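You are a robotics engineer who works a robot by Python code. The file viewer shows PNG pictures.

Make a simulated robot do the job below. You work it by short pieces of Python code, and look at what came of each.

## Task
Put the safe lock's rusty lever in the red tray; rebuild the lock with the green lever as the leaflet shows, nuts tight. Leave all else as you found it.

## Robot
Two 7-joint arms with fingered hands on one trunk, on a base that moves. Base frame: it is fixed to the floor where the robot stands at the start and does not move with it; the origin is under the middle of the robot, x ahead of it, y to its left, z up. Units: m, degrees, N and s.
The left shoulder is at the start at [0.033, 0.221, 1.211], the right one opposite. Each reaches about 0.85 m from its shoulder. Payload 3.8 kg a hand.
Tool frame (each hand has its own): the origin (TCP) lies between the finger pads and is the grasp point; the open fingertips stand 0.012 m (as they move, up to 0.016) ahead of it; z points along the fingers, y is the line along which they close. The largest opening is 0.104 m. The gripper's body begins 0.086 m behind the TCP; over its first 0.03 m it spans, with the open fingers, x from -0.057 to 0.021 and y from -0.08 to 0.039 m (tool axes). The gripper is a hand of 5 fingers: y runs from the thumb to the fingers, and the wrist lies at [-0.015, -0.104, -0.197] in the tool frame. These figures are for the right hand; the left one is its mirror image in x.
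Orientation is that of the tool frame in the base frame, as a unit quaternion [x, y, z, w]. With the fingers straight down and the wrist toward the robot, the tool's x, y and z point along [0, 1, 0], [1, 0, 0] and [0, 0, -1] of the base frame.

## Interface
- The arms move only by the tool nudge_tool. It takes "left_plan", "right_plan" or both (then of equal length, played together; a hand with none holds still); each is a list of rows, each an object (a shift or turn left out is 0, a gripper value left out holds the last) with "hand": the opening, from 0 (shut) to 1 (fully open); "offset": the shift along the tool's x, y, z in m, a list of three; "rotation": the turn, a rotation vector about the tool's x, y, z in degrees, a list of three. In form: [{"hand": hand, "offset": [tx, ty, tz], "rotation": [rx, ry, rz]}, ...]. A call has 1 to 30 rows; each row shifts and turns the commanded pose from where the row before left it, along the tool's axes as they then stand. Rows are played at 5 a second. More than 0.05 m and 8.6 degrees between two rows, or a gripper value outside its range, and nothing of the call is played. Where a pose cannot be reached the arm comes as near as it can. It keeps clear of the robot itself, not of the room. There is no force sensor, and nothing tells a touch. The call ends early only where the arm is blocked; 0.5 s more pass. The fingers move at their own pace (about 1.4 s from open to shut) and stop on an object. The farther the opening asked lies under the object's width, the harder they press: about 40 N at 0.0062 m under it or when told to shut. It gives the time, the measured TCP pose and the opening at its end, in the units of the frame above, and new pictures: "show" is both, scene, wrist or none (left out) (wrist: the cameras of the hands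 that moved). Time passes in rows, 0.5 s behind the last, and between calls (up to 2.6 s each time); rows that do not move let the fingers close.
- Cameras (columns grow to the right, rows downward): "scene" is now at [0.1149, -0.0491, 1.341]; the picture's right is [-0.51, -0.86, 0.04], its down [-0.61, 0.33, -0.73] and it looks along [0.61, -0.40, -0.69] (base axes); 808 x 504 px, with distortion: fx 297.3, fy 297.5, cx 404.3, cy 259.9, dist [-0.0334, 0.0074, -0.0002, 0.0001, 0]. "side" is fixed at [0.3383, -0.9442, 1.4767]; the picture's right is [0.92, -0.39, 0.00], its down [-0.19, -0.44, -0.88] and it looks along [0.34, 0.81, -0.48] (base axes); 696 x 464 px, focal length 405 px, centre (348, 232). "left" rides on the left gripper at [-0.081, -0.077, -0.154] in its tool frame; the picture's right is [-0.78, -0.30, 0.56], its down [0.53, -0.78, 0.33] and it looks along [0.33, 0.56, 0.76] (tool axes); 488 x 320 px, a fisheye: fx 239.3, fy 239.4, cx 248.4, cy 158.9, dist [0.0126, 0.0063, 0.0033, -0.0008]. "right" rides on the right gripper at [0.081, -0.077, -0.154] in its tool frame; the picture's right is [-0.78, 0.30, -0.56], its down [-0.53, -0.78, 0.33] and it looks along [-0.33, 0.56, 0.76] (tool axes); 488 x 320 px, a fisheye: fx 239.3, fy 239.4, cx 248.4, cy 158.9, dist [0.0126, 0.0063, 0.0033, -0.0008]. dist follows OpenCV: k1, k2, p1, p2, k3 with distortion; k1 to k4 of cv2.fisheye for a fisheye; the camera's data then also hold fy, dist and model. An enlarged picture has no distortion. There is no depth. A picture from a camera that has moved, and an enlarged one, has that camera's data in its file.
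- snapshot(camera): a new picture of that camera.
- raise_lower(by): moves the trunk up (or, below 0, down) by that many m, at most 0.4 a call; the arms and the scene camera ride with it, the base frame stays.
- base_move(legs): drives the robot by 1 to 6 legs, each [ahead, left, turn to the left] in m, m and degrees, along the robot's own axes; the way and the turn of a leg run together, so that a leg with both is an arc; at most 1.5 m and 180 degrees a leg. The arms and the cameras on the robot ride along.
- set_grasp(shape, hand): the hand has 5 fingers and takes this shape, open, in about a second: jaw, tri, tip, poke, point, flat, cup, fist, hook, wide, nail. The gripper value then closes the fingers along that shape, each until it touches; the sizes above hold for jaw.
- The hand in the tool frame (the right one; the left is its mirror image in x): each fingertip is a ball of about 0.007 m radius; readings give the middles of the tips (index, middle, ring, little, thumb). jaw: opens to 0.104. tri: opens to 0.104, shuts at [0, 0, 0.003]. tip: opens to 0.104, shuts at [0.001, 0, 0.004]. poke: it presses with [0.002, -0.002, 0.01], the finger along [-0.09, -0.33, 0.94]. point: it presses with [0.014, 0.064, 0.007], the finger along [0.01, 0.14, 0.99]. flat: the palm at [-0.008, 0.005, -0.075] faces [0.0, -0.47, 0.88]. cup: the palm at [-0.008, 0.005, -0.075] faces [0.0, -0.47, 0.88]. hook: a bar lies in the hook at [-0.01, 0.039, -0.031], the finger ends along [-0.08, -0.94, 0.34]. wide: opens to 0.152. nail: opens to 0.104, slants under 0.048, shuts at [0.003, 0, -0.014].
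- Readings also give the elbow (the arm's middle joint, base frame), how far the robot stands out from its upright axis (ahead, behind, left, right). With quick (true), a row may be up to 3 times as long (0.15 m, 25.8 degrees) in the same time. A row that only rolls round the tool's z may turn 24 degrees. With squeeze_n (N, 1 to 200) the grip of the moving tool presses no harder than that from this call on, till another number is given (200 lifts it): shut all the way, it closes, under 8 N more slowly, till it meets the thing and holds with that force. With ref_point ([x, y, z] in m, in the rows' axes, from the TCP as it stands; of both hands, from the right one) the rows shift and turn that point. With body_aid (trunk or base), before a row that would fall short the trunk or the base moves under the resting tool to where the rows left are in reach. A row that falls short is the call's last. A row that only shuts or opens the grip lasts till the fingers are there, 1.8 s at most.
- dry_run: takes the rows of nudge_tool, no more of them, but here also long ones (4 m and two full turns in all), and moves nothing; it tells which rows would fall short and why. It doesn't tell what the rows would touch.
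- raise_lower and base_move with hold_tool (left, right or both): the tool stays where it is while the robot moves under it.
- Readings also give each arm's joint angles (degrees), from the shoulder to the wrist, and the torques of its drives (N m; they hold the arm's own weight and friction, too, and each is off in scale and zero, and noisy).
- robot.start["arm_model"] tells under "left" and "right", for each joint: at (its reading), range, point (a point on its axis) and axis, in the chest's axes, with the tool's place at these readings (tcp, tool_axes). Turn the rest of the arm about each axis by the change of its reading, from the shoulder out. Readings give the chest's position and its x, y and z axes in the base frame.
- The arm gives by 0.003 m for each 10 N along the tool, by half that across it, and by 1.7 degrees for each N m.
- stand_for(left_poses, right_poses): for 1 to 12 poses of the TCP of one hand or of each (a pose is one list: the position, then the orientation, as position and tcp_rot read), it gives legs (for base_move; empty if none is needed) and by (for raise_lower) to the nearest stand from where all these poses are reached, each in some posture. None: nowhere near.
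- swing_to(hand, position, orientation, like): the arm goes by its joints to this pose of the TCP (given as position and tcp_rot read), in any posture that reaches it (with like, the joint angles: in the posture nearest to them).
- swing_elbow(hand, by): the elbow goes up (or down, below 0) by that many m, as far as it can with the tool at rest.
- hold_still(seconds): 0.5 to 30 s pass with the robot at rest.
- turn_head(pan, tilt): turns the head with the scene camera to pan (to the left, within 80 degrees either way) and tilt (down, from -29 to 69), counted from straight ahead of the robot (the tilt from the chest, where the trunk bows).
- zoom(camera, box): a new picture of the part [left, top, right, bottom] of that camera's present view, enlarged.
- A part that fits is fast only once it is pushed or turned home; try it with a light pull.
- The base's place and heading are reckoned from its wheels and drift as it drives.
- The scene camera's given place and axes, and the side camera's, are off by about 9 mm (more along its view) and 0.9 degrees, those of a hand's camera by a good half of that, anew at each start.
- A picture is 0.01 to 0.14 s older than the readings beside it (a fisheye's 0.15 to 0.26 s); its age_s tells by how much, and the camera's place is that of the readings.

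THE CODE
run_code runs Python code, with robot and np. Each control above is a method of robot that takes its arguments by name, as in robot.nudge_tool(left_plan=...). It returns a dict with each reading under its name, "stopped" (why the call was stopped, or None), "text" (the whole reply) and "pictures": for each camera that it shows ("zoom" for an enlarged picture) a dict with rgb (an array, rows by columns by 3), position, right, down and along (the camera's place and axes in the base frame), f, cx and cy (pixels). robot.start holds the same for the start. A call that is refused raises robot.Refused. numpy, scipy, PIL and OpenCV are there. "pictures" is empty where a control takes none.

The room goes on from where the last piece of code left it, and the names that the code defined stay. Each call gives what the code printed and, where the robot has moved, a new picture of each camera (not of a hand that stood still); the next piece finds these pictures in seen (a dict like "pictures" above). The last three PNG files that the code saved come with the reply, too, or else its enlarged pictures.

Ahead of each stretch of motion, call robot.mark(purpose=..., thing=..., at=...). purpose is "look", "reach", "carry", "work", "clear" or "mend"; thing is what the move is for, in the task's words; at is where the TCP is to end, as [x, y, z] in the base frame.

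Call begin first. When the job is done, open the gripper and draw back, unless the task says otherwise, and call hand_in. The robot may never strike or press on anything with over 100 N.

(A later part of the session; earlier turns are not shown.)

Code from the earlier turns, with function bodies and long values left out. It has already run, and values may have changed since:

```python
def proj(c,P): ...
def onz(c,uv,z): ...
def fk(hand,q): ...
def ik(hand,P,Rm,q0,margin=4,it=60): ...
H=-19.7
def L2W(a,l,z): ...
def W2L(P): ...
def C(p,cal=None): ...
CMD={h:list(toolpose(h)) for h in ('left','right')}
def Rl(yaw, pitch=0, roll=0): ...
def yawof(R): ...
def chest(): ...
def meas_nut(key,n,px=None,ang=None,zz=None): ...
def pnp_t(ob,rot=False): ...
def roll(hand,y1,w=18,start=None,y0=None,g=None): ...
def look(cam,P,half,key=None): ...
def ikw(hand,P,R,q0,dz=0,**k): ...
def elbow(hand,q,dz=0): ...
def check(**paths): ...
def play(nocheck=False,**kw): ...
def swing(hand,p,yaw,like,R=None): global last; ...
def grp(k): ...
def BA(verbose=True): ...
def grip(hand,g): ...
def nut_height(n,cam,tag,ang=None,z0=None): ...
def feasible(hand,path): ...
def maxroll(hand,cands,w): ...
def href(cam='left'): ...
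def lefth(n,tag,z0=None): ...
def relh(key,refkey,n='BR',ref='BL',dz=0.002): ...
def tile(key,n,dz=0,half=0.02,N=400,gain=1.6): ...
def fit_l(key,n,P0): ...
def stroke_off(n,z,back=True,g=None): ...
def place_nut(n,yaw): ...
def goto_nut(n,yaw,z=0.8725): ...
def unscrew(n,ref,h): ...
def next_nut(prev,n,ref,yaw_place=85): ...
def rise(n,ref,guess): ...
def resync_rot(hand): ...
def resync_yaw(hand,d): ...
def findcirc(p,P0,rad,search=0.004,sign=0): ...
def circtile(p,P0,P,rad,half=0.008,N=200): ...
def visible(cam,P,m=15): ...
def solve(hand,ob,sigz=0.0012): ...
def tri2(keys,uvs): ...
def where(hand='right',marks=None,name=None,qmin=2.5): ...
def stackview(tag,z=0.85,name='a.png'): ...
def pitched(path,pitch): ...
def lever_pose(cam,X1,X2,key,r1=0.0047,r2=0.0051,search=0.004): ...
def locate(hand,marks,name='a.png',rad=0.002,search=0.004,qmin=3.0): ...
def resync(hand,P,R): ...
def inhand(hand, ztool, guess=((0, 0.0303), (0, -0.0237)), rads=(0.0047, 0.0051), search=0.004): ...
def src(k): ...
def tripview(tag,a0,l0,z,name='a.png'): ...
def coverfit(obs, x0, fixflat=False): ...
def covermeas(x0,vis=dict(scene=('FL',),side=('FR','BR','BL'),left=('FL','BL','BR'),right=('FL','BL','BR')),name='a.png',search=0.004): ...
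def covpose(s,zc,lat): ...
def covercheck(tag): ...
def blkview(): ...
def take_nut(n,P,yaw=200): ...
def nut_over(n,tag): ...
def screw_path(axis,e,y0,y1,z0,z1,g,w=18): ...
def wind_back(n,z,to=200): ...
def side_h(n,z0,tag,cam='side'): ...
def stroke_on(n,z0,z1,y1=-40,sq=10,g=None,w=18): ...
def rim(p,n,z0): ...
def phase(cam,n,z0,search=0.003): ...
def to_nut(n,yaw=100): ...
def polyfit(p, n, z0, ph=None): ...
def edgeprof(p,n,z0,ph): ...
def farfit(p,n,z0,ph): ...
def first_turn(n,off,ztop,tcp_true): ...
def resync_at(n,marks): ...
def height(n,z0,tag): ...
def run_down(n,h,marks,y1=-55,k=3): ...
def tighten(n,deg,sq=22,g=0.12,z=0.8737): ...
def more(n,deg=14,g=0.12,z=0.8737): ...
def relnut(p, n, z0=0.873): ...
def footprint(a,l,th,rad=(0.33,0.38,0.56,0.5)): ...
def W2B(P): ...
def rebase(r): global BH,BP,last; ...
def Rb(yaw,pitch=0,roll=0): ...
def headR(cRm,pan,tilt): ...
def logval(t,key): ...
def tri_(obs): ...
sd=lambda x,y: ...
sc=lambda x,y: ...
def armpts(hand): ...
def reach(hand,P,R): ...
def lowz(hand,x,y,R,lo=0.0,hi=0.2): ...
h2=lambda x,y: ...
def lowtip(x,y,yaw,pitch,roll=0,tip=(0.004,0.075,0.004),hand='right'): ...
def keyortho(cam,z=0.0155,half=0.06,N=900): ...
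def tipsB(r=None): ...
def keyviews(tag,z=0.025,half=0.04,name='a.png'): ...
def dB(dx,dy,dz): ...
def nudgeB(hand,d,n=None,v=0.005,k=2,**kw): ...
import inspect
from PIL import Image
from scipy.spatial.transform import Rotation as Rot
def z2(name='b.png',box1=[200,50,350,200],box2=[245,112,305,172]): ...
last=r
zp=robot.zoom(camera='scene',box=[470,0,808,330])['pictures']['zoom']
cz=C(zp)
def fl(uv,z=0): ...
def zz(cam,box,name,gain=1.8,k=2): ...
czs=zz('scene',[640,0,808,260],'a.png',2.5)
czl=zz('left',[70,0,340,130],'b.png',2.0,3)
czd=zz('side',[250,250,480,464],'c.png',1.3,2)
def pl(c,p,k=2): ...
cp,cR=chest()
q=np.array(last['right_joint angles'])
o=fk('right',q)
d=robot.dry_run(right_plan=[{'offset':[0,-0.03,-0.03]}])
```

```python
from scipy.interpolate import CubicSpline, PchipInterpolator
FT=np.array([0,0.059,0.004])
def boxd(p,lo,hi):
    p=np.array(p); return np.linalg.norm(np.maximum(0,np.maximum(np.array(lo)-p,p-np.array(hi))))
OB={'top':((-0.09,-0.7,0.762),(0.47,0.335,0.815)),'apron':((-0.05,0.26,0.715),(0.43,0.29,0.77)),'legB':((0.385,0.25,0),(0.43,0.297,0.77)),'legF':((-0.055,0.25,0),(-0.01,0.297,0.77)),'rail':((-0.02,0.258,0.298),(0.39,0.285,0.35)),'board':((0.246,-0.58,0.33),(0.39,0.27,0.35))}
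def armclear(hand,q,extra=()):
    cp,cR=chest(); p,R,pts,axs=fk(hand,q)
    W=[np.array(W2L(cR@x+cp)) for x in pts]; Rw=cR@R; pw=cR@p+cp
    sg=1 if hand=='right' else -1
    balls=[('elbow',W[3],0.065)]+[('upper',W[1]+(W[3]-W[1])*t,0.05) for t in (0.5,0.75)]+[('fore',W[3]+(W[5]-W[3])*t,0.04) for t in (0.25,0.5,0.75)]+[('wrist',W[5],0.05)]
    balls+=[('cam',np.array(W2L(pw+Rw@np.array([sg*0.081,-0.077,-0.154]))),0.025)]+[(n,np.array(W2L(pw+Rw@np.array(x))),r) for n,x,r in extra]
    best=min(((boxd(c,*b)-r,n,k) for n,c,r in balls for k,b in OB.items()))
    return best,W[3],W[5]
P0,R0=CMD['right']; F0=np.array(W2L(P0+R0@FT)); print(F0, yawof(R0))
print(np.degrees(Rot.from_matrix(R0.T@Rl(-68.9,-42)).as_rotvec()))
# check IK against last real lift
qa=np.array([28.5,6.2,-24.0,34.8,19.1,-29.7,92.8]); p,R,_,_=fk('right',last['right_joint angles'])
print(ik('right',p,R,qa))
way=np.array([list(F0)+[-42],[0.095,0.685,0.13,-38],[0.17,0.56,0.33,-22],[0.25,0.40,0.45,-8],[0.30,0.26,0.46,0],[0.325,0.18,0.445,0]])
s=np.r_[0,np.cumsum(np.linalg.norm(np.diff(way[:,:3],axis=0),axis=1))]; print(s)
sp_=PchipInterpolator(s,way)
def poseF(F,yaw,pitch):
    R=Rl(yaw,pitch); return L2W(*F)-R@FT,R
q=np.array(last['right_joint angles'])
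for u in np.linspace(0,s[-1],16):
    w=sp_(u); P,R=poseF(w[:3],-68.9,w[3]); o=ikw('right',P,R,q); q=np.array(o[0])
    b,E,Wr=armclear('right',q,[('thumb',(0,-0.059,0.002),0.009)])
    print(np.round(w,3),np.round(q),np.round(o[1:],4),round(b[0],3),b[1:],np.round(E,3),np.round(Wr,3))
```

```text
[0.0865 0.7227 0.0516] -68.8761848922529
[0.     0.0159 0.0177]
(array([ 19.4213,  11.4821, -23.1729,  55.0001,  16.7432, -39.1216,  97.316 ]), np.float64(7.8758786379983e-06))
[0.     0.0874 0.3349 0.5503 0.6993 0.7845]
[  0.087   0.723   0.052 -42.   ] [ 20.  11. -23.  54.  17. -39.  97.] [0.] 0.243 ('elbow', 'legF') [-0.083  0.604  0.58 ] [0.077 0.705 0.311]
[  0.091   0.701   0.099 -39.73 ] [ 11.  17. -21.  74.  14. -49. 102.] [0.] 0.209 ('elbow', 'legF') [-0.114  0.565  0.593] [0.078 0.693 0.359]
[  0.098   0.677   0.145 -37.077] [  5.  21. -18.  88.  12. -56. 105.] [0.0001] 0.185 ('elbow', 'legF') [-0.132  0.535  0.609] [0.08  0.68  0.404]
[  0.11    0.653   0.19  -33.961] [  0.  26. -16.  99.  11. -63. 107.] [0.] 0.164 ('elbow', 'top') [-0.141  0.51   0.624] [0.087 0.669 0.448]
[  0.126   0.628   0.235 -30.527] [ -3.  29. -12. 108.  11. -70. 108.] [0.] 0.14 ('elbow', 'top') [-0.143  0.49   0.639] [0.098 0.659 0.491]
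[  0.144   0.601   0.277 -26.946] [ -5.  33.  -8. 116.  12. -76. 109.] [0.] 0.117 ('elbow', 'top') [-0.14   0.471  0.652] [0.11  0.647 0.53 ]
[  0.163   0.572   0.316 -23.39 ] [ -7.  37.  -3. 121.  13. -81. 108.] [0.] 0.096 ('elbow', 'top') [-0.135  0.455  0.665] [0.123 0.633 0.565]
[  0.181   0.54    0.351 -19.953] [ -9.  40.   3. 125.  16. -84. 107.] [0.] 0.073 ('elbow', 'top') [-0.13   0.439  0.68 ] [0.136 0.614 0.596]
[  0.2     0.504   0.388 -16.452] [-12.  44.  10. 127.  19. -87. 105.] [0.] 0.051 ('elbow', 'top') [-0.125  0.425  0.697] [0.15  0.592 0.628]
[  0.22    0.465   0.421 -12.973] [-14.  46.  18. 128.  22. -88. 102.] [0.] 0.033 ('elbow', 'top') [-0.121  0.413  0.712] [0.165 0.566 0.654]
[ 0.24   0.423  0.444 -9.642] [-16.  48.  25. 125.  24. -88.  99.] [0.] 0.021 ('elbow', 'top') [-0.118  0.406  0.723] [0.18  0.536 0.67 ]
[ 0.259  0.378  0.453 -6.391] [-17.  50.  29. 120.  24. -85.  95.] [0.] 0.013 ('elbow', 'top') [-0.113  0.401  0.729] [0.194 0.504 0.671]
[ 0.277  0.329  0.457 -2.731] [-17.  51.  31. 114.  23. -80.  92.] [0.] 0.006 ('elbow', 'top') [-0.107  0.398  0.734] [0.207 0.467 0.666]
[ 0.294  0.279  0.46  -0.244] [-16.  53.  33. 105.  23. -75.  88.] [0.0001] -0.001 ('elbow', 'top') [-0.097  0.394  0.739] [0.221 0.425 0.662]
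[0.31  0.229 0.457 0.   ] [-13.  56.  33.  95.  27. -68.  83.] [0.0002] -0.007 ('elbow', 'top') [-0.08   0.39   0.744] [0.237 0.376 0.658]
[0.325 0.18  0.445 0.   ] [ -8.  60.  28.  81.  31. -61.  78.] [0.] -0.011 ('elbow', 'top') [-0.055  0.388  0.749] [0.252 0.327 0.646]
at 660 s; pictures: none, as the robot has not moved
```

```python
def simpath(way,N=16,verbose=False):
    way=np.array(way,float)
    s=np.r_[0,np.cumsum(np.linalg.norm(np.diff(way[:,:3],axis=0),axis=1))]
    sp_=PchipInterpolator(s,way); q=np.array(last['right_joint angles']); worst=(1,); emax=0
    for u in np.linspace(0,s[-1],N):
        w=sp_(u); R=Rl(w[3],w[4],w[5]); P=L2W(*w[:3])-R@FT
        o=ikw('right',P,R,q); q=np.array(o[0]); emax=max(emax,o[1])
        b,E,Wr=armclear('right',q,[('thumb',(0,-0.059,0.002),0.009)])
        if b[0]<worst[0]: worst=b
        if verbose: print(np.round(w,3),np.round(q),round(b[0],3),b[1:],np.round(E,3),np.round(Wr,3))
    return round(worst[0],3),worst[1:],np.round(E,3),np.round(q),round(s[-1],3),round(emax,4)
for ye in [-69,-45,-20]:
  for pe in [0,-15]:
    for bul in [0,0.1,0.2]:
        f=lambda t:-68.9+(ye+68.9)*t
        way=[list(F0)+[-68.9,-42,0],[0.10+0.2*bul,0.70+0.15*bul,0.13,f(.1),-38,0],[0.19+0.8*bul,0.57+0.5*bul,0.31,f(.5),-22+pe*.5,0],[0.27+0.5*bul,0.40+0.3*bul,0.44,f(.85),-8+pe*.8,0],[0.31+0.1*bul,0.27,0.455,ye,pe,0],[0.325,0.19,0.445,ye,pe,0]]
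        print(ye,pe,bul,simpath(way))
```

```text
-69 0 0 (np.float64(-0.002), ('elbow', 'top'), array([-0.059,  0.393,  0.737]), array([ -6.,  58.,  29.,  83.,  28., -63.,  77.]), np.float64(0.77), np.float64(0.0001))
-69 0 0.1 (np.float64(0.015), ('elbow', 'top'), array([-0.062,  0.403,  0.719]), array([ -2.,  54.,  30.,  83.,  25., -65.,  73.]), np.float64(0.816), np.float64(0.0001))
-69 0 0.2 (np.float64(0.018), ('elbow', 'top'), array([-0.062,  0.405,  0.716]), array([ -1.,  53.,  30.,  83.,  24., -65.,  72.]), np.float64(0.902), np.float64(0.0001))
-69 -15 0 (np.float64(-0.017), ('wrist', 'apron'), array([-0.031,  0.388,  0.753]), array([  0.,  63.,  30.,  72.,  50., -67.,  61.]), np.float64(0.77), np.float64(0.0002))
-69 -15 0.1 (np.float64(-0.017), ('wrist', 'apron'), array([-0.031,  0.402,  0.725]), array([  7.,  57.,  32.,  72.,  42., -72.,  56.]), np.float64(0.816), np.float64(0.0001))
-69 -15 0.2 (np.float64(-0.017), ('wrist', 'apron'), array([-0.03 ,  0.408,  0.715]), array([ 10.,  55.,  34.,  72.,  39., -73.,  54.]), np.float64(0.902), np.float64(0.0001))
-45 0 0 (np.float64(-0.025), ('elbow', 'top'), array([-0.089,  0.375,  0.785]), array([-29.,  60.,  40.,  84.,  44., -39.,  56.]), np.float64(0.77), np.float64(0.0001))
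-45 0 0.1 (np.float64(-0.014), ('elbow', 'top'), array([-0.097,  0.385,  0.759]), array([-21.,  56.,  40.,  84.,  42., -43.,  49.]), np.float64(0.816), np.float64(0.0001))
-45 0 0.2 (np.float64(-0.01), ('elbow', 'top'), array([-0.099,  0.388,  0.752]), array([-19.,  54.,  40.,  84.,  41., -44.,  48.]), np.float64(0.902), np.float64(0.0002))
-45 -15 0 (np.float64(-0.031), ('fore', 'apron'), array([-0.05 ,  0.377,  0.778]), array([-16.,  65.,  38.,  71.,  65., -55.,  33.]), np.float64(0.77), np.float64(0.0002))
-45 -15 0.1 (np.float64(-0.023), ('fore', 'apron'), array([-0.054,  0.39 ,  0.745]), array([ -5.,  59.,  39.,  71.,  56., -61.,  28.]), np.float64(0.816), np.float64(0.0002))
-45 -15 0.2 (np.float64(-0.02), ('fore', 'apron'), array([-0.053,  0.396,  0.733]), array([ -1.,  56.,  40.,  71.,  53., -63.,  27.]), np.float64(0.902), np.float64(0.0002))
-20 0 0 (np.float64(-0.04), ('fore', 'top'), array([-0.065,  0.363,  0.84 ]), array([-53.,  70.,  46.,  74., 107., -16., -10.]), np.float64(0.77), np.float64(0.0002))
-20 0 0.1 (np.float64(-0.04), ('fore', 'top'), array([-0.086,  0.369,  0.808]), array([-38.,  63.,  43.,  74.,  93., -24.,  -6.]), np.float64(0.816), np.float64(0.0002))
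-20 0 0.2 (np.float64(-0.033), ('fore', 'top'), array([-0.093,  0.373,  0.792]), array([-32.,  60.,  43.,  74.,  87., -27.,  -6.]), np.float64(0.902), np.float64(0.0002))
-20 -15 0 (np.float64(-0.04), ('fore', 'apron'), array([-0.042,  0.371,  0.801]), array([-23.,  70.,  38.,  63.,  90., -47.,  -7.]), np.float64(0.77), np.float64(0.0001))
-20 -15 0.1 (np.float64(-0.033), ('fore', 'apron'), array([-0.049,  0.381,  0.766]), array([-10.,  63.,  39.,  63.,  77., -55.,  -8.]), np.float64(0.816), np.float64(0.0002))
-20 -15 0.2 (np.float64(-0.031), ('fore', 'apron'), array([-0.05 ,  0.387,  0.752]), array([ -5.,  60.,  40.,  63.,  72., -58.,  -9.]), np.float64(0.902), np.float64(0.0002))
at 660 s; pictures: none, as the robot has not moved
```

```python
for ye in [-90,-105,-120]:
  for pe in [8,0,-8]:
   for ro in [-15,0,15]:
    for bul in [0.1]:
        f=lambda t:-68.9+(ye+68.9)*t
        way=[list(F0)+[-68.9,-42,0],[0.10+0.2*bul,0.70+0.15*bul,0.13,f(.1),-38,0],[0.19+0.8*bul,0.57+0.5*bul,0.31,f(.5),-22+pe*.5,ro*.5],[0.27+0.5*bul,0.40+0.3*bul,0.44,f(.85),-8+pe*.8,ro*.85],[0.31+0.1*bul,0.27,0.455,ye,pe,ro],[0.315,0.19,0.445,ye,pe,ro]]
        o=simpath(way); print(ye,pe,ro,bul,o[0],o[1],o[2],o[3],o[5])
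print(np.round(Rl(-90,0,15).T@np.array([0,0,1]),2))
```

```text
-90 8 -15 0.1 0.02 ('elbow', 'top') [0.041 0.416 0.737] [ 35.  64. -15.  65.  24. -86.  92.] 0.0002
-90 8 0 0.1 0.025 ('cam', 'legB') [-0.018  0.426  0.693] [ 16.  52.  16.  77.   9. -81.  94.] 0.0001
-90 8 15 0.1 0.032 ('cam', 'legB') [-0.063  0.426  0.686] [  5.  47.  25.  86.   5. -70. 105.] 0.0001
-90 0 -15 0.1 0.004 ('cam', 'legB') [0.042 0.422 0.729] [ 35.  61.  -4.  61.  26. -87.  83.] 0.0001
-90 0 0 0.1 0.004 ('cam', 'legB') [-0.018  0.422  0.697] [ 16.  52.  21.  76.  17. -80.  87.] 0.0001
-90 0 15 0.1 0.019 ('cam', 'legB') [-0.069  0.423  0.69 ] [  3.  47.  31.  86.  15. -68.  96.] 0.0001
-90 -8 -15 0.1 -0.015 ('cam', 'legB') [0.052 0.426 0.73 ] [ 40.  60.  -0.  55.  29. -88.  75.] 0.0001
-90 -8 0 0.1 -0.019 ('cam', 'legB') [-0.013  0.419  0.703] [ 17.  53.  25.  73.  25. -81.  80.] 0.0002
-90 -8 15 0.1 0.013 ('cam', 'legB') [-0.07   0.42   0.694] [  2.  47.  37.  84.  26. -68.  87.] 0.0001
-105 8 -15 0.1 0.013 ('cam', 'legB') [0.1   0.452 0.739] [ 61.  59. -36.  43.  29. -89.  96.] 0.0002
-105 8 0 0.1 -0.001 ('cam', 'legB') [0.036 0.438 0.7  ] [ 34.  54.   2.  63.  11. -88. 104.] 0.0001
-105 8 15 0.1 0.008 ('cam', 'legB') [-0.013  0.447  0.669] [ 21.  46.  18.  76.  -1. -81. 112.] 0.0001
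-105 0 -15 0.1 -0.009 ('wrist', 'legB') [0.1   0.452 0.739] [ 60.  58. -24.  40.  28. -89.  89.] 0.0001
-105 0 0 0.1 -0.022 ('cam', 'legB') [0.029 0.442 0.692] [ 33.  51.  14.  64.  12. -88.  95.] 0.0001
-105 0 15 0.1 -0.01 ('cam', 'legB') [-0.025  0.439  0.675] [ 17.  46.  25.  78.   8. -79. 106.] 0.0001
-105 -8 -15 0.1 -0.039 ('wrist', 'legB') [0.108 0.455 0.745] [ 64.  57. -16.  34.  27. -89.  82.] 0.0002
-105 -8 0 0.1 -0.025 ('cam', 'legB') [0.027 0.435 0.699] [ 31.  53.  19.  63.  20. -88.  90.] 0.0002
-105 -8 15 0.1 -0.016 ('cam', 'legB') [-0.034  0.433  0.68 ] [ 14.  47.  31.  79.  18. -77. 100.] 0.0001
-120 8 -15 0.1 0.007 ('wrist', 'legB') [0.146 0.494 0.748] [ 77.  50. -36.  21.  20. -92.  97.] 0.0234
-120 8 0 0.1 0.002 ('thumb', 'legB') [0.102 0.46  0.729] [ 60.  56. -25.  41.  21. -89. 113.] 0.0002
-120 8 15 0.1 -0.018 ('cam', 'legB') [0.046 0.471 0.67 ] [ 39.  44.  12.  60.  -6. -88. 118.] 0.0001
-120 0 -15 0.1 -0.02 ('wrist', 'legB') [0.165 0.504 0.771] [ 85.  48. -28.   9.  15. -86.  90.] 0.0224
-120 0 0 0.1 -0.008 ('wrist', 'legB') [0.083 0.447 0.726] [ 52.  57. -10.  46.  23. -90. 108.] 0.0002
-120 0 15 0.1 -0.025 ('cam', 'legB') [0.025 0.459 0.672] [ 33.  45.  19.  67.   2. -87. 114.] 0.0001
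-120 -8 -15 0.1 -0.046 ('wrist', 'legB') [0.164 0.494 0.786] [ 88.  51. -20.   6.  15. -86.  85.] 0.0244
-120 -8 0 0.1 -0.027 ('wrist', 'legB') [0.072 0.447 0.715] [ 48.  54.   7.  48.  19. -90. 101.] 0.0001
-120 -8 15 0.1 -0.025 ('cam', 'legB') [0.009 0.449 0.675] [ 28.  46.  25.  70.  11. -85. 110.] 0.0001
[ 0.26  0.   -0.97]
at 660 s; pictures: none, as the robot has not moved
```

```python
def rows_from(P,R,path):
    rows=[]
    for P1,R1,g in path:
        rows.append({'offset':[float(x) for x in R.T@(P1-P)],'rotation':[float(x) for x in np.degrees(Rot.from_matrix(R.T@R1).as_rotvec())],'hand':float(g)})
        P,R=P1,R1
    return rows
def mk(ye,pe,ro,bul,A=0.305,Lt=0.175):
    f=lambda t:-68.9+(ye+68.9)*t
    way=np.array([list(F0)+[-68.876,-42,0],[0.10+0.2*bul,0.70+0.15*bul,0.13,f(.15),-37,ro*.1],[0.19+0.8*bul,0.57+0.5*bul,0.31,f(.6),-20+pe*.5,ro*.55],[0.25+0.45*bul,0.41+0.3*bul,0.44,f(.95),-6+pe*.8,ro*.9],[A,0.28,0.462,ye,pe,ro],[A,Lt,0.442,ye,pe,ro]])
    s=np.r_[0,np.cumsum(np.linalg.norm(np.diff(way[:,:3],axis=0),axis=1))]
    sp_=PchipInterpolator(s,way)
    st=np.array([0.012,0.03,0.055,0.08,0.09,0.09,0.09,0.09,0.085,0.07,0.055,0.04,0.025,0.012]); u=np.cumsum(st)/st.sum()*s[-1]
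    W=[sp_(x) for x in u]
    d=np.array([np.cos(np.radians(ye)),np.sin(np.radians(ye))])
    for back,z in [(0.0,0.431),(0.018,0.427),(0.040,0.417),(0.057,0.404),(0.066,0.393)]:
        W.append(np.array([A-back*d[0],Lt-back*d[1],z,ye,pe-back*100,ro*(1-back/0.12)]))
    return W
def evalW(W,verbose=False):
    q=np.array(last['right_joint angles']); path=[]; worst={}
    for w in W:
        R=Rl(w[3],w[4],w[5]); P=L2W(*w[:3])-R@FT; path.append((P,R,1.0))
    Pp,Rp=CMD['right']
    for (P,R,_),w in zip(path,W):
        rv=Rot.from_matrix(Rp.T@R).as_rotvec(); q0=q.copy()
        for t in (0.25,0.5,0.75,1):
            o=ikw('right',Pp+(P-Pp)*t,Rp@Rot.from_rotvec(rv*t).as_matrix(),q); q=np.array(o[0])
            b,E,Wr=armclear('right',q,[('thumb',(0,-0.059,0.002),0.009),('body',(-0.01,-0.04,-0.1),0.05)])
            worst[b[1:]]=round(min(worst.get(b[1:],1),b[0]),3)
        Pp,Rp=P,R
        if verbose: print(np.round(w,3),np.round(q),int(np.abs(q-q0).max()),round(b[0],3),b[1:],np.round(E,3))
    return path,{k:float(v) for k,v in worst.items() if v<0.06}
for ye,pe,ro,bul in [(-85,5,10,0.1),(-90,8,12,0.12),(-90,5,15,0.15),(-95,10,15,0.15),(-95,12,20,0.15),(-100,12,20,0.15)]:
    print(ye,pe,ro,bul,evalW(mk(ye,pe,ro,bul))[1])
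print(np.round(Rl(-90,0,15)[:,2],2), np.round(L2W(1,0,0)-L2W(0,0,0),2))
```

```text
-85 5 10 0.1 {('elbow', 'top'): 0.051, ('cam', 'legB'): 0.025}
-90 8 12 0.12 {('cam', 'legB'): 0.02, ('body', 'legB'): 0.059}
-90 5 15 0.15 {('cam', 'legB'): 0.023}
-95 10 15 0.15 {('body', 'legB'): 0.048, ('cam', 'legB'): 0.016}
-95 12 20 0.15 {('body', 'legB'): 0.053, ('cam', 'legB'): 0.027}
-100 12 20 0.15 {('body', 'legB'): 0.04, ('thumb', 'legB'): 0.051, ('cam', 'legB'): 0.015}
[ 0.24 -0.09 -0.97] [ 0.94 -0.33  0.  ]
at 660 s; pictures: none, as the robot has not moved
```

```python
Wk=mk(-83,5,12,0.11,A=0.30)
pathK,wst=evalW(Wk,True); print(wst)
rowsK=rows_from(*CMD['right'],pathK)
print([round(float(np.linalg.norm(r['offset'])),3) for r in rowsK],[round(float(np.linalg.norm(r['rotation'])),1) for r in rowsK])
d=robot.dry_run(right_plan=rowsK); print(d['text'][:900])
print([np.round(W2L(np.array(x)),3) for x in d['right fingertips at the last pose, as now bent (base frame)']])
z2()
```

```text
[  0.091   0.723   0.063 -69.178 -41.345   0.15 ] [ 18.  12. -22.  59.  15. -42.  99.] 4 0.237 ('elbow', 'legF') [-0.09   0.597  0.582]
[  0.103   0.721   0.092 -69.934 -39.647   0.549] [ 14.  14. -21.  70.  11. -48. 103.] 10 0.226 ('elbow', 'legF') [-0.104  0.584  0.586]
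[  0.128   0.715   0.14  -71.321 -36.191   1.406] [ 11.  16. -20.  83.   7. -58. 108.] 13 0.214 ('elbow', 'legF') [-0.115  0.569  0.592]
[  0.184   0.695   0.202 -73.375 -30.209   3.025] [ 12.  18. -17.  93.   3. -70. 111.] 11 0.203 ('elbow', 'legF') [-0.105  0.56   0.593]
[  0.25    0.659   0.265 -75.675 -22.876   5.097] [ 17.  20. -14.  99.   1. -81. 112.] 10 0.193 ('elbow', 'legF') [-0.076  0.554  0.593]
[  0.281   0.613   0.324 -77.881 -15.932   7.035] [ 18.  24. -11. 106.  -2. -89. 112.] 8 0.176 ('elbow', 'legF') [-0.065  0.538  0.6  ]
[  0.293   0.545   0.387 -80.3    -9.138   8.979] [ 15.  30.  -4. 114.  -2. -95. 112.] 7 0.144 ('elbow', 'legF') [-0.066  0.506  0.616]
[  0.299   0.461   0.435 -82.103  -3.112  10.564] [  9.  36.   6. 117.   0. -95. 109.] 10 0.111 ('elbow', 'legF') [-0.076  0.472  0.64 ]
[  0.3     0.38    0.453 -82.709   1.71   11.468] [  3.  40.  16. 114.   2. -89. 107.] 10 0.087 ('elbow', 'top') [-0.09   0.449  0.662]
[  0.3     0.307   0.461 -82.974   4.683  11.951] [ -2.  41.  24. 109.   4. -82. 103.] 8 0.067 ('elbow', 'top') [-0.099  0.435  0.677]
[  0.3     0.252   0.46  -83.      5.     12.   ] [ -4.  43.  30. 102.   8. -75.  99.] 7 0.055 ('elbow', 'top') [-0.101  0.428  0.687]
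[  0.3     0.212   0.453 -83.      5.     12.   ] [ -4.  44.  32.  95.  10. -69.  96.] 7 0.048 ('elbow', 'top') [-0.096  0.423  0.692]
[  0.3     0.187   0.446 -83.      5.     12.   ] [ -3.  45.  33.  90.  11. -65.  94.] 5 0.044 ('elbow', 'top') [-0.091  0.421  0.694]
[  0.3     0.175   0.442 -83.      5.     12.   ] [ -3.  46.  33.  87.  12. -63.  93.] 2 0.038 ('cam', 'legB') [-0.088  0.419  0.695]
[  0.3     0.175   0.431 -83.      5.     12.   ] [ -1.  46.  31.  85.  11. -62.  94.] 1 0.038 ('cam', 'legB') [-0.085  0.422  0.692]
[  0.298   0.193   0.427 -83.      3.2    10.2  ] [ -2.  46.  30.  87.  13. -65.  93.] 3 0.044 ('cam', 'legB') [-0.086  0.422  0.692]
[  0.295   0.215   0.417 -83.      1.      8.   ] [ -1.  46.  28.  89.  14. -68.  93.] 3 0.049 ('elbow', 'top') [-0.084  0.423  0.69 ]
[  0.293   0.232   0.404 -83.     -0.7     6.3  ] [  1.  45.  26.  89.  15. -70.  93.] 2 0.053 ('elbow', 'top') [-0.08   0.426  0.686]
[  0.292   0.241   0.393 -83.     -1.6     5.4  ] [  2.  45.  24.  88.  15. -70.  93.] 1 0.057 ('elbow', 'top') [-0.077  0.428  0.683]
{('elbow', 'top'): 0.044, ('cam', 'legB'): 0.038}
[0.012, 0.03, 0.052, 0.081, 0.093, 0.075, 0.088, 0.092, 0.082, 0.072, 0.056, 0.041, 0.026, 0.013, 0.011, 0.018, 0.023, 0.02, 0.013] [0.7, 1.9, 3.8, 6.6, 8.1, 7.7, 7.8, 6.8, 5.1, 3.1, 0.3, 0.0, 0.0, 0.0, 0.0, 2.5, 3.1, 2.4, 1.3]
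every row is in reach
right fingertips at the last pose, as now bent (base frame): [[0.902, -0.306, 0.394], [0.884, -0.305, 0.394], [0.875, -0.241, 0.453], [0.864, -0.239, 0.459], [0.916, -0.195, 0.4]]
[array([0.301, 0.249, 0.394]), array([0.284, 0.244, 0.394]), array([0.254, 0.301, 0.453]), array([0.243, 0.299, 0.459]), array([0.277, 0.358, 0.4  ])]
at 660 s; pictures: scene, side, b.png
```

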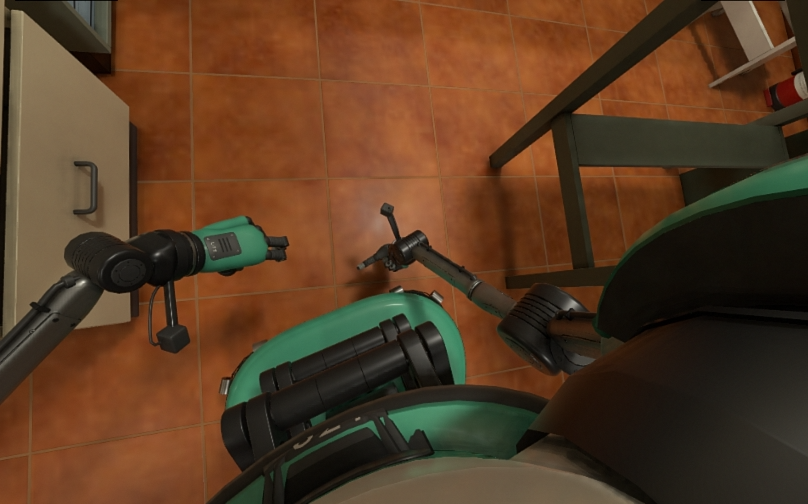

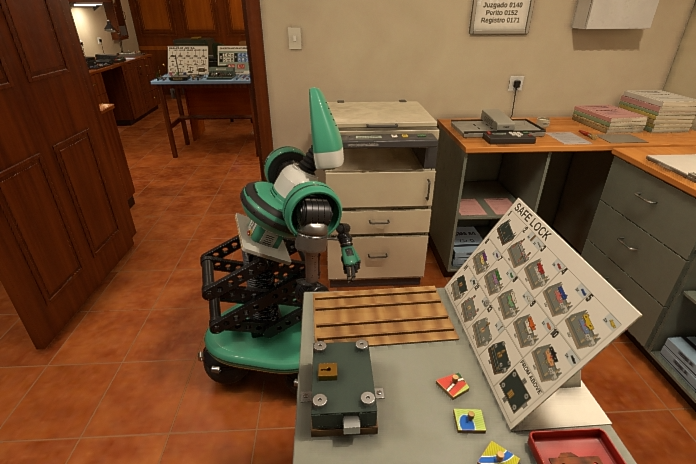

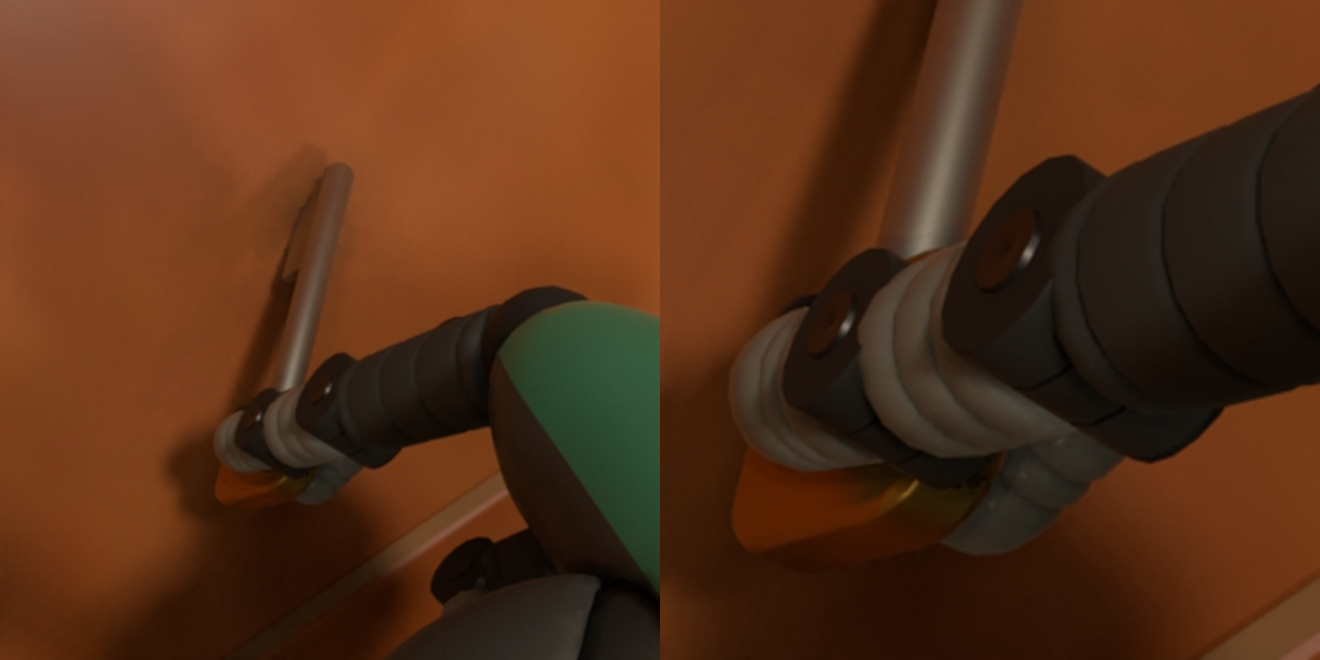

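```python
robot.mark(purpose='mend',thing='dropped key',at=[float(x) for x in pathK[-1][0]])
r=robot.nudge_tool(right_plan=rowsK,quick=True,show='wrist'); last=r
CMD['right']=(pathK[-1][0],pathK[-1][1])
print(r['time'],r['stopped'],r['right_fingertips'],r['right_joint angles'])
print(W2L(np.array(r['right_position'])),W2L(pathK[-1][0]),W2L(np.array(r['right_elbow'])))
Image.fromarray(r['pictures']['right']['rgb']).resize((976,640),Image.BICUBIC).save('a.png')
z2()
```

```text
664.2 None [[0.0057, 0.0456, 0.0061], [-0.008, 0.0608, 0.0032], [-0.0256, -0.0086, -0.0549], [-0.0361, -0.0081, -0.0621], [-0.0001, -0.0597, 0.0016]] [1.0, 46.5, 23.5, 89.0, 16.1, -70.8, 93.9]
[0.2851 0.2997 0.4011] [0.2843 0.2989 0.3986] [-0.0723  0.4244  0.6899]
at 665 s; pictures: scene, right, side, a.png, b.png
```

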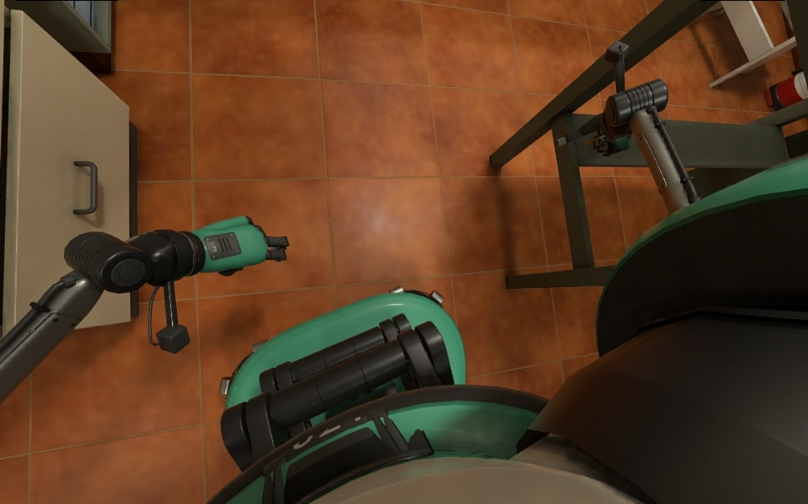

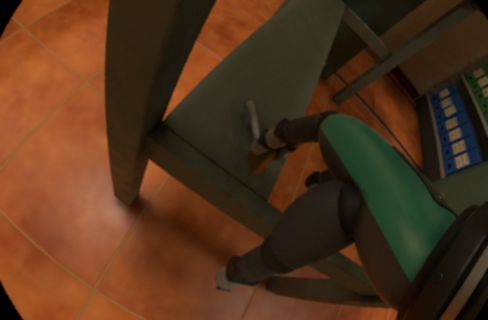

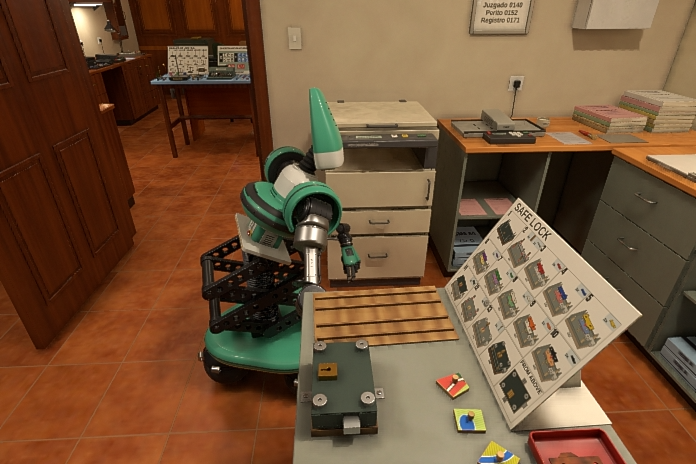

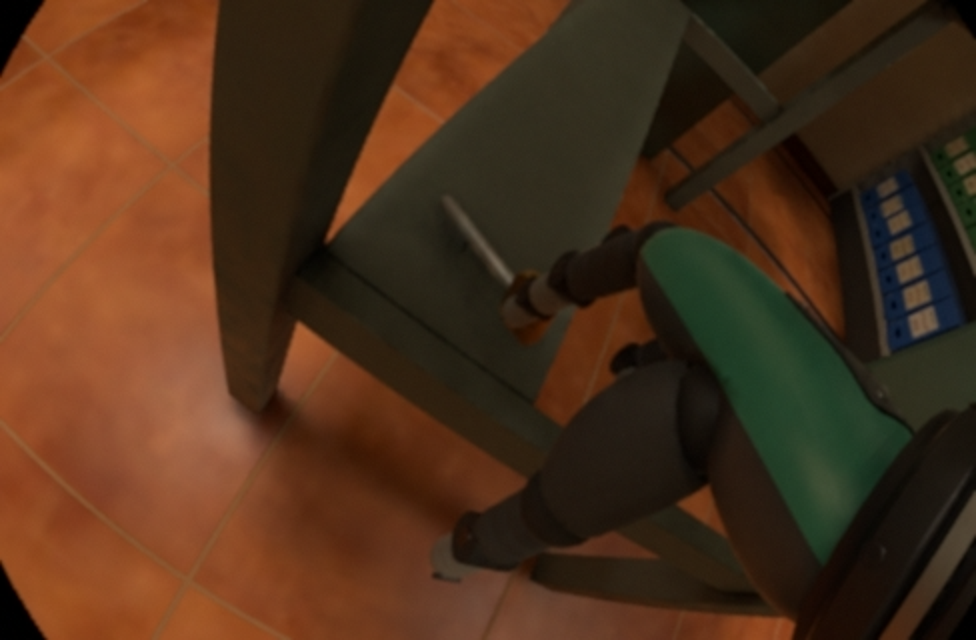

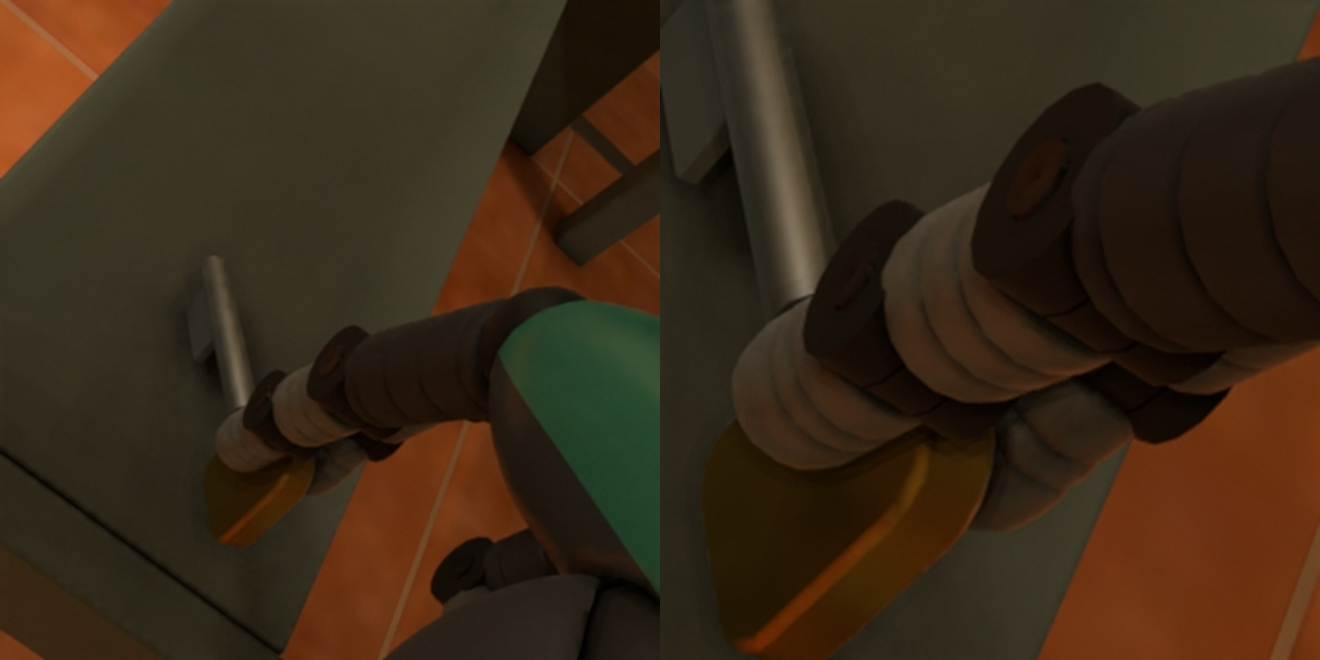

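```python
c1=zz('right',[225,90,305,185],'a.png',2.2,2)
Fw=L2W(0.295,0.225,0.375)
u=np.array(proj(C(dict(robot.snapshot(camera='scene')['pictures']['scene'],cam='scene')),Fw)).ravel(); print(u)
c2=zz('scene',[u[0]-35,u[1]-25,u[0]+35,u[1]+25],'b.png',3.0,1.5)
ul=np.array(proj(C(dict(robot.snapshot(camera='left')['pictures']['left'],cam='left')),Fw)).ravel(); print(ul)
c3=zz('left',[ul[0]-22,max(0,ul[1]-22),ul[0]+22,max(0,ul[1]-22)+44],'c.png',2.5,2)
```

```text
[596.415  141.8096]
[175.1003 -17.6806]
at 665 s; pictures: a.png, b.png, c.png
```

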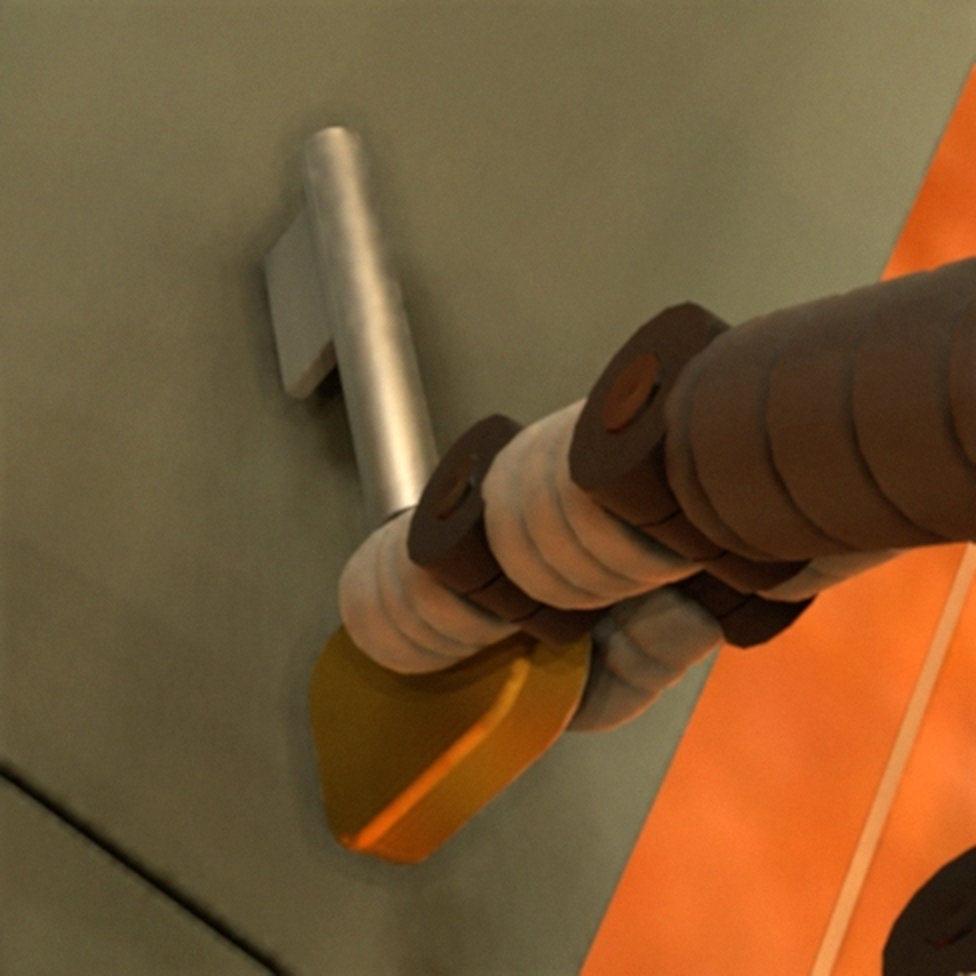

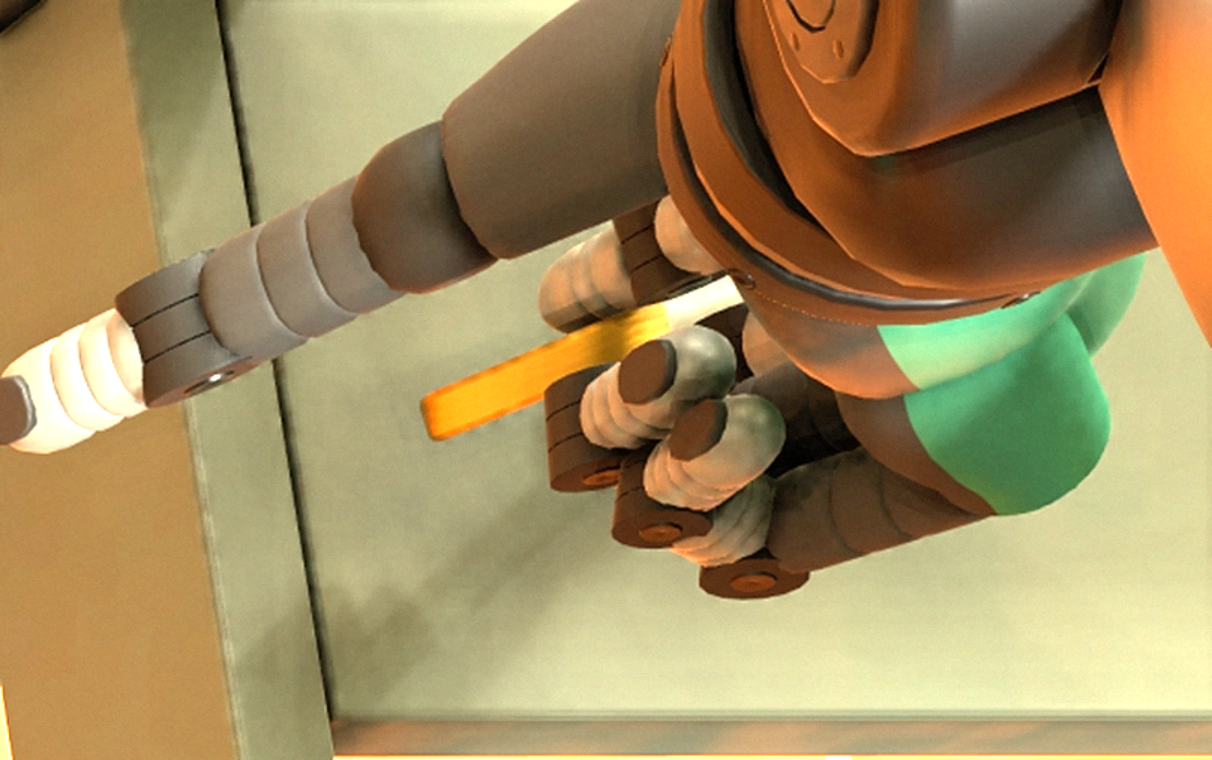

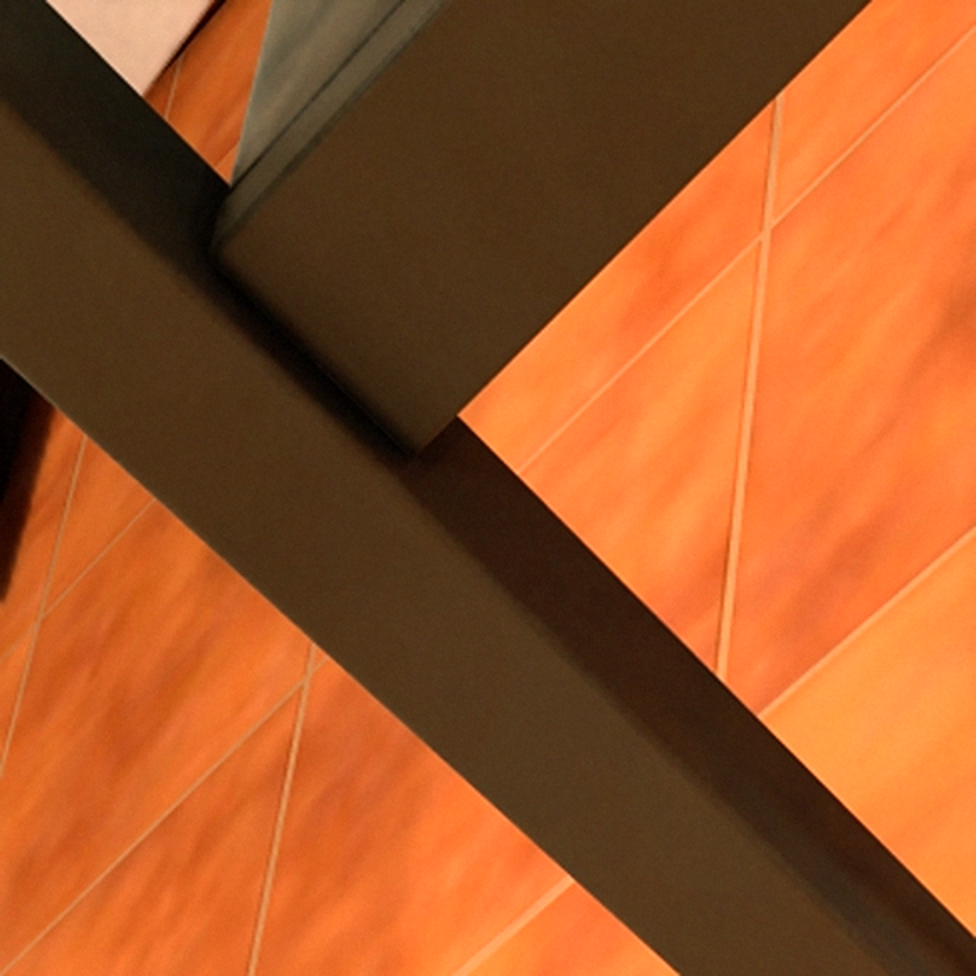

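```python
from scipy.optimize import least_squares
def Rkey(yaw,pit,rol):   # lock-frame yaw, pitch (tip down +), roll about shank
    return Rot.from_euler('ZYX',[yaw+H,pit,rol],degrees=True).as_matrix()
def keymodel():
    pts=[];rr=0.006
    out=[]
    for cx,cz,a0 in [(0.0135-rr,0.0155-rr,0),(-0.0135+rr,0.0155-rr,90),(-0.0135+rr,-0.0155+rr,180),(0.0135-rr,-0.0155+rr,270)]:
        for t in np.radians(np.linspace(a0,a0+90,5)): out.append((cx+rr*np.cos(t),cz+rr*np.sin(t)))
    out.append(out[0])
    L=[[(x,y,z) for x,z in out] for y in (-0.00375,0.00375)]
    L.append([(0.0135,0,0),(0.081,0,0)])
    for y in (-0.0015,0.0015): L.append([(0.056,y,-0.004),(0.056,y,-0.0155),(0.076,y,-0.0155),(0.076,y,-0.004)])
    return [np.array(l) for l in L]
import cv2
def drawkey(c,k,x,name,gain=2.2,extra=()):
    im=cv2.resize(np.clip(c['rgb'].astype(float)*gain,0,255).astype(np.uint8),None,fx=k,fy=k,interpolation=cv2.INTER_CUBIC)
    R=Rkey(*x[3:6]); P=L2W(*x[:3])
    for l in keymodel():
        uv=np.array([np.array(proj(c,P+R@p)).ravel()*k for p in l]); cv2.polylines(im,[uv.round().astype(np.int32)],False,(0,255,255),1,cv2.LINE_AA)
    for p in extra:
        uv=np.array(proj(c,p)).ravel()*k; cv2.circle(im,tuple(uv.round().astype(int)),4,(255,0,0),-1)
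    if name: Image.fromarray(im).save(name)
    return im
obs=[(c1,2,(0.081,0,0),(332,150)),(c1,2,(0.076,0.0015,-0.0155),(265,255)),(c1,2,(0.056,0.0015,-0.0155),(287,392)),
     (c1,2,(-0.0117,0.00375,-0.0137),(345,848)),(c1,2,(-0.0117,-0.00375,-0.0137),(415,862)),(c1,2,(-0.0117,0.00375,0.0137),(512,690)),(c1,2,(-0.0117,-0.00375,0.0137),(580,690)),
     (c2,1.5,(-0.0105,0,-0.0148),(428,419)),(c2,1.5,(0.012,0,0.0135),(662,313))]
def res(x):
    R=Rkey(*x[3:6]); P=L2W(*x[:3]); e=[]
    for c,k,p,uv in obs: e+=list((np.array(proj(c,P+R@np.array(p))).ravel()*k-np.array(uv))*(1 if c is c1 else 0.4))
    return np.array(e)
s=least_squares(res,[0.29,0.245,0.385,-60,25,0],x_scale=[.001]*3+[1]*3); xk=s.x; print(np.round(xk,4),np.round(res(xk)))
R=Rkey(*xk[3:6]); P=L2W(*xk[:3])
print('bit corner',W2L(P+R@np.array([0.076,0,-0.0155])),'bow low',min((P+R@p)[2] for p in keymodel()[0]))
T=np.array(last['right_position']); Rt=Rot.from_quat(last['right_tcp_rot']).as_matrix()
tips=[T+Rt@np.array(t) for t in [(0.0087,0.057,0.003),(-0.0087,0.059,0.004)]]
print('tips in key frame',[np.round(R.T@(t-P),4) for t in tips])
drawkey(c1,2,xk,'a.png',extra=tips); drawkey(c2,1.5,xk,'b.png',3,extra=tips);
```

```text
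[  0.2911   0.2462   0.3834 -63.8711  17.0427   2.7865] [  5.  -4.  -1.  10.  -5. -12.   3.   3.  -0.   6.  -2. -13.  -0.   8.  -1.   9.  -1.  -0.]
bit corner [0.3218 0.1854 0.3463] bow low 0.36600410711211234
tips in key frame [array([0.0017, 0.0089, 0.0146]), array([-0.0011, -0.0082,  0.0118])]
at 665 s; pictures: a.png, b.png
```

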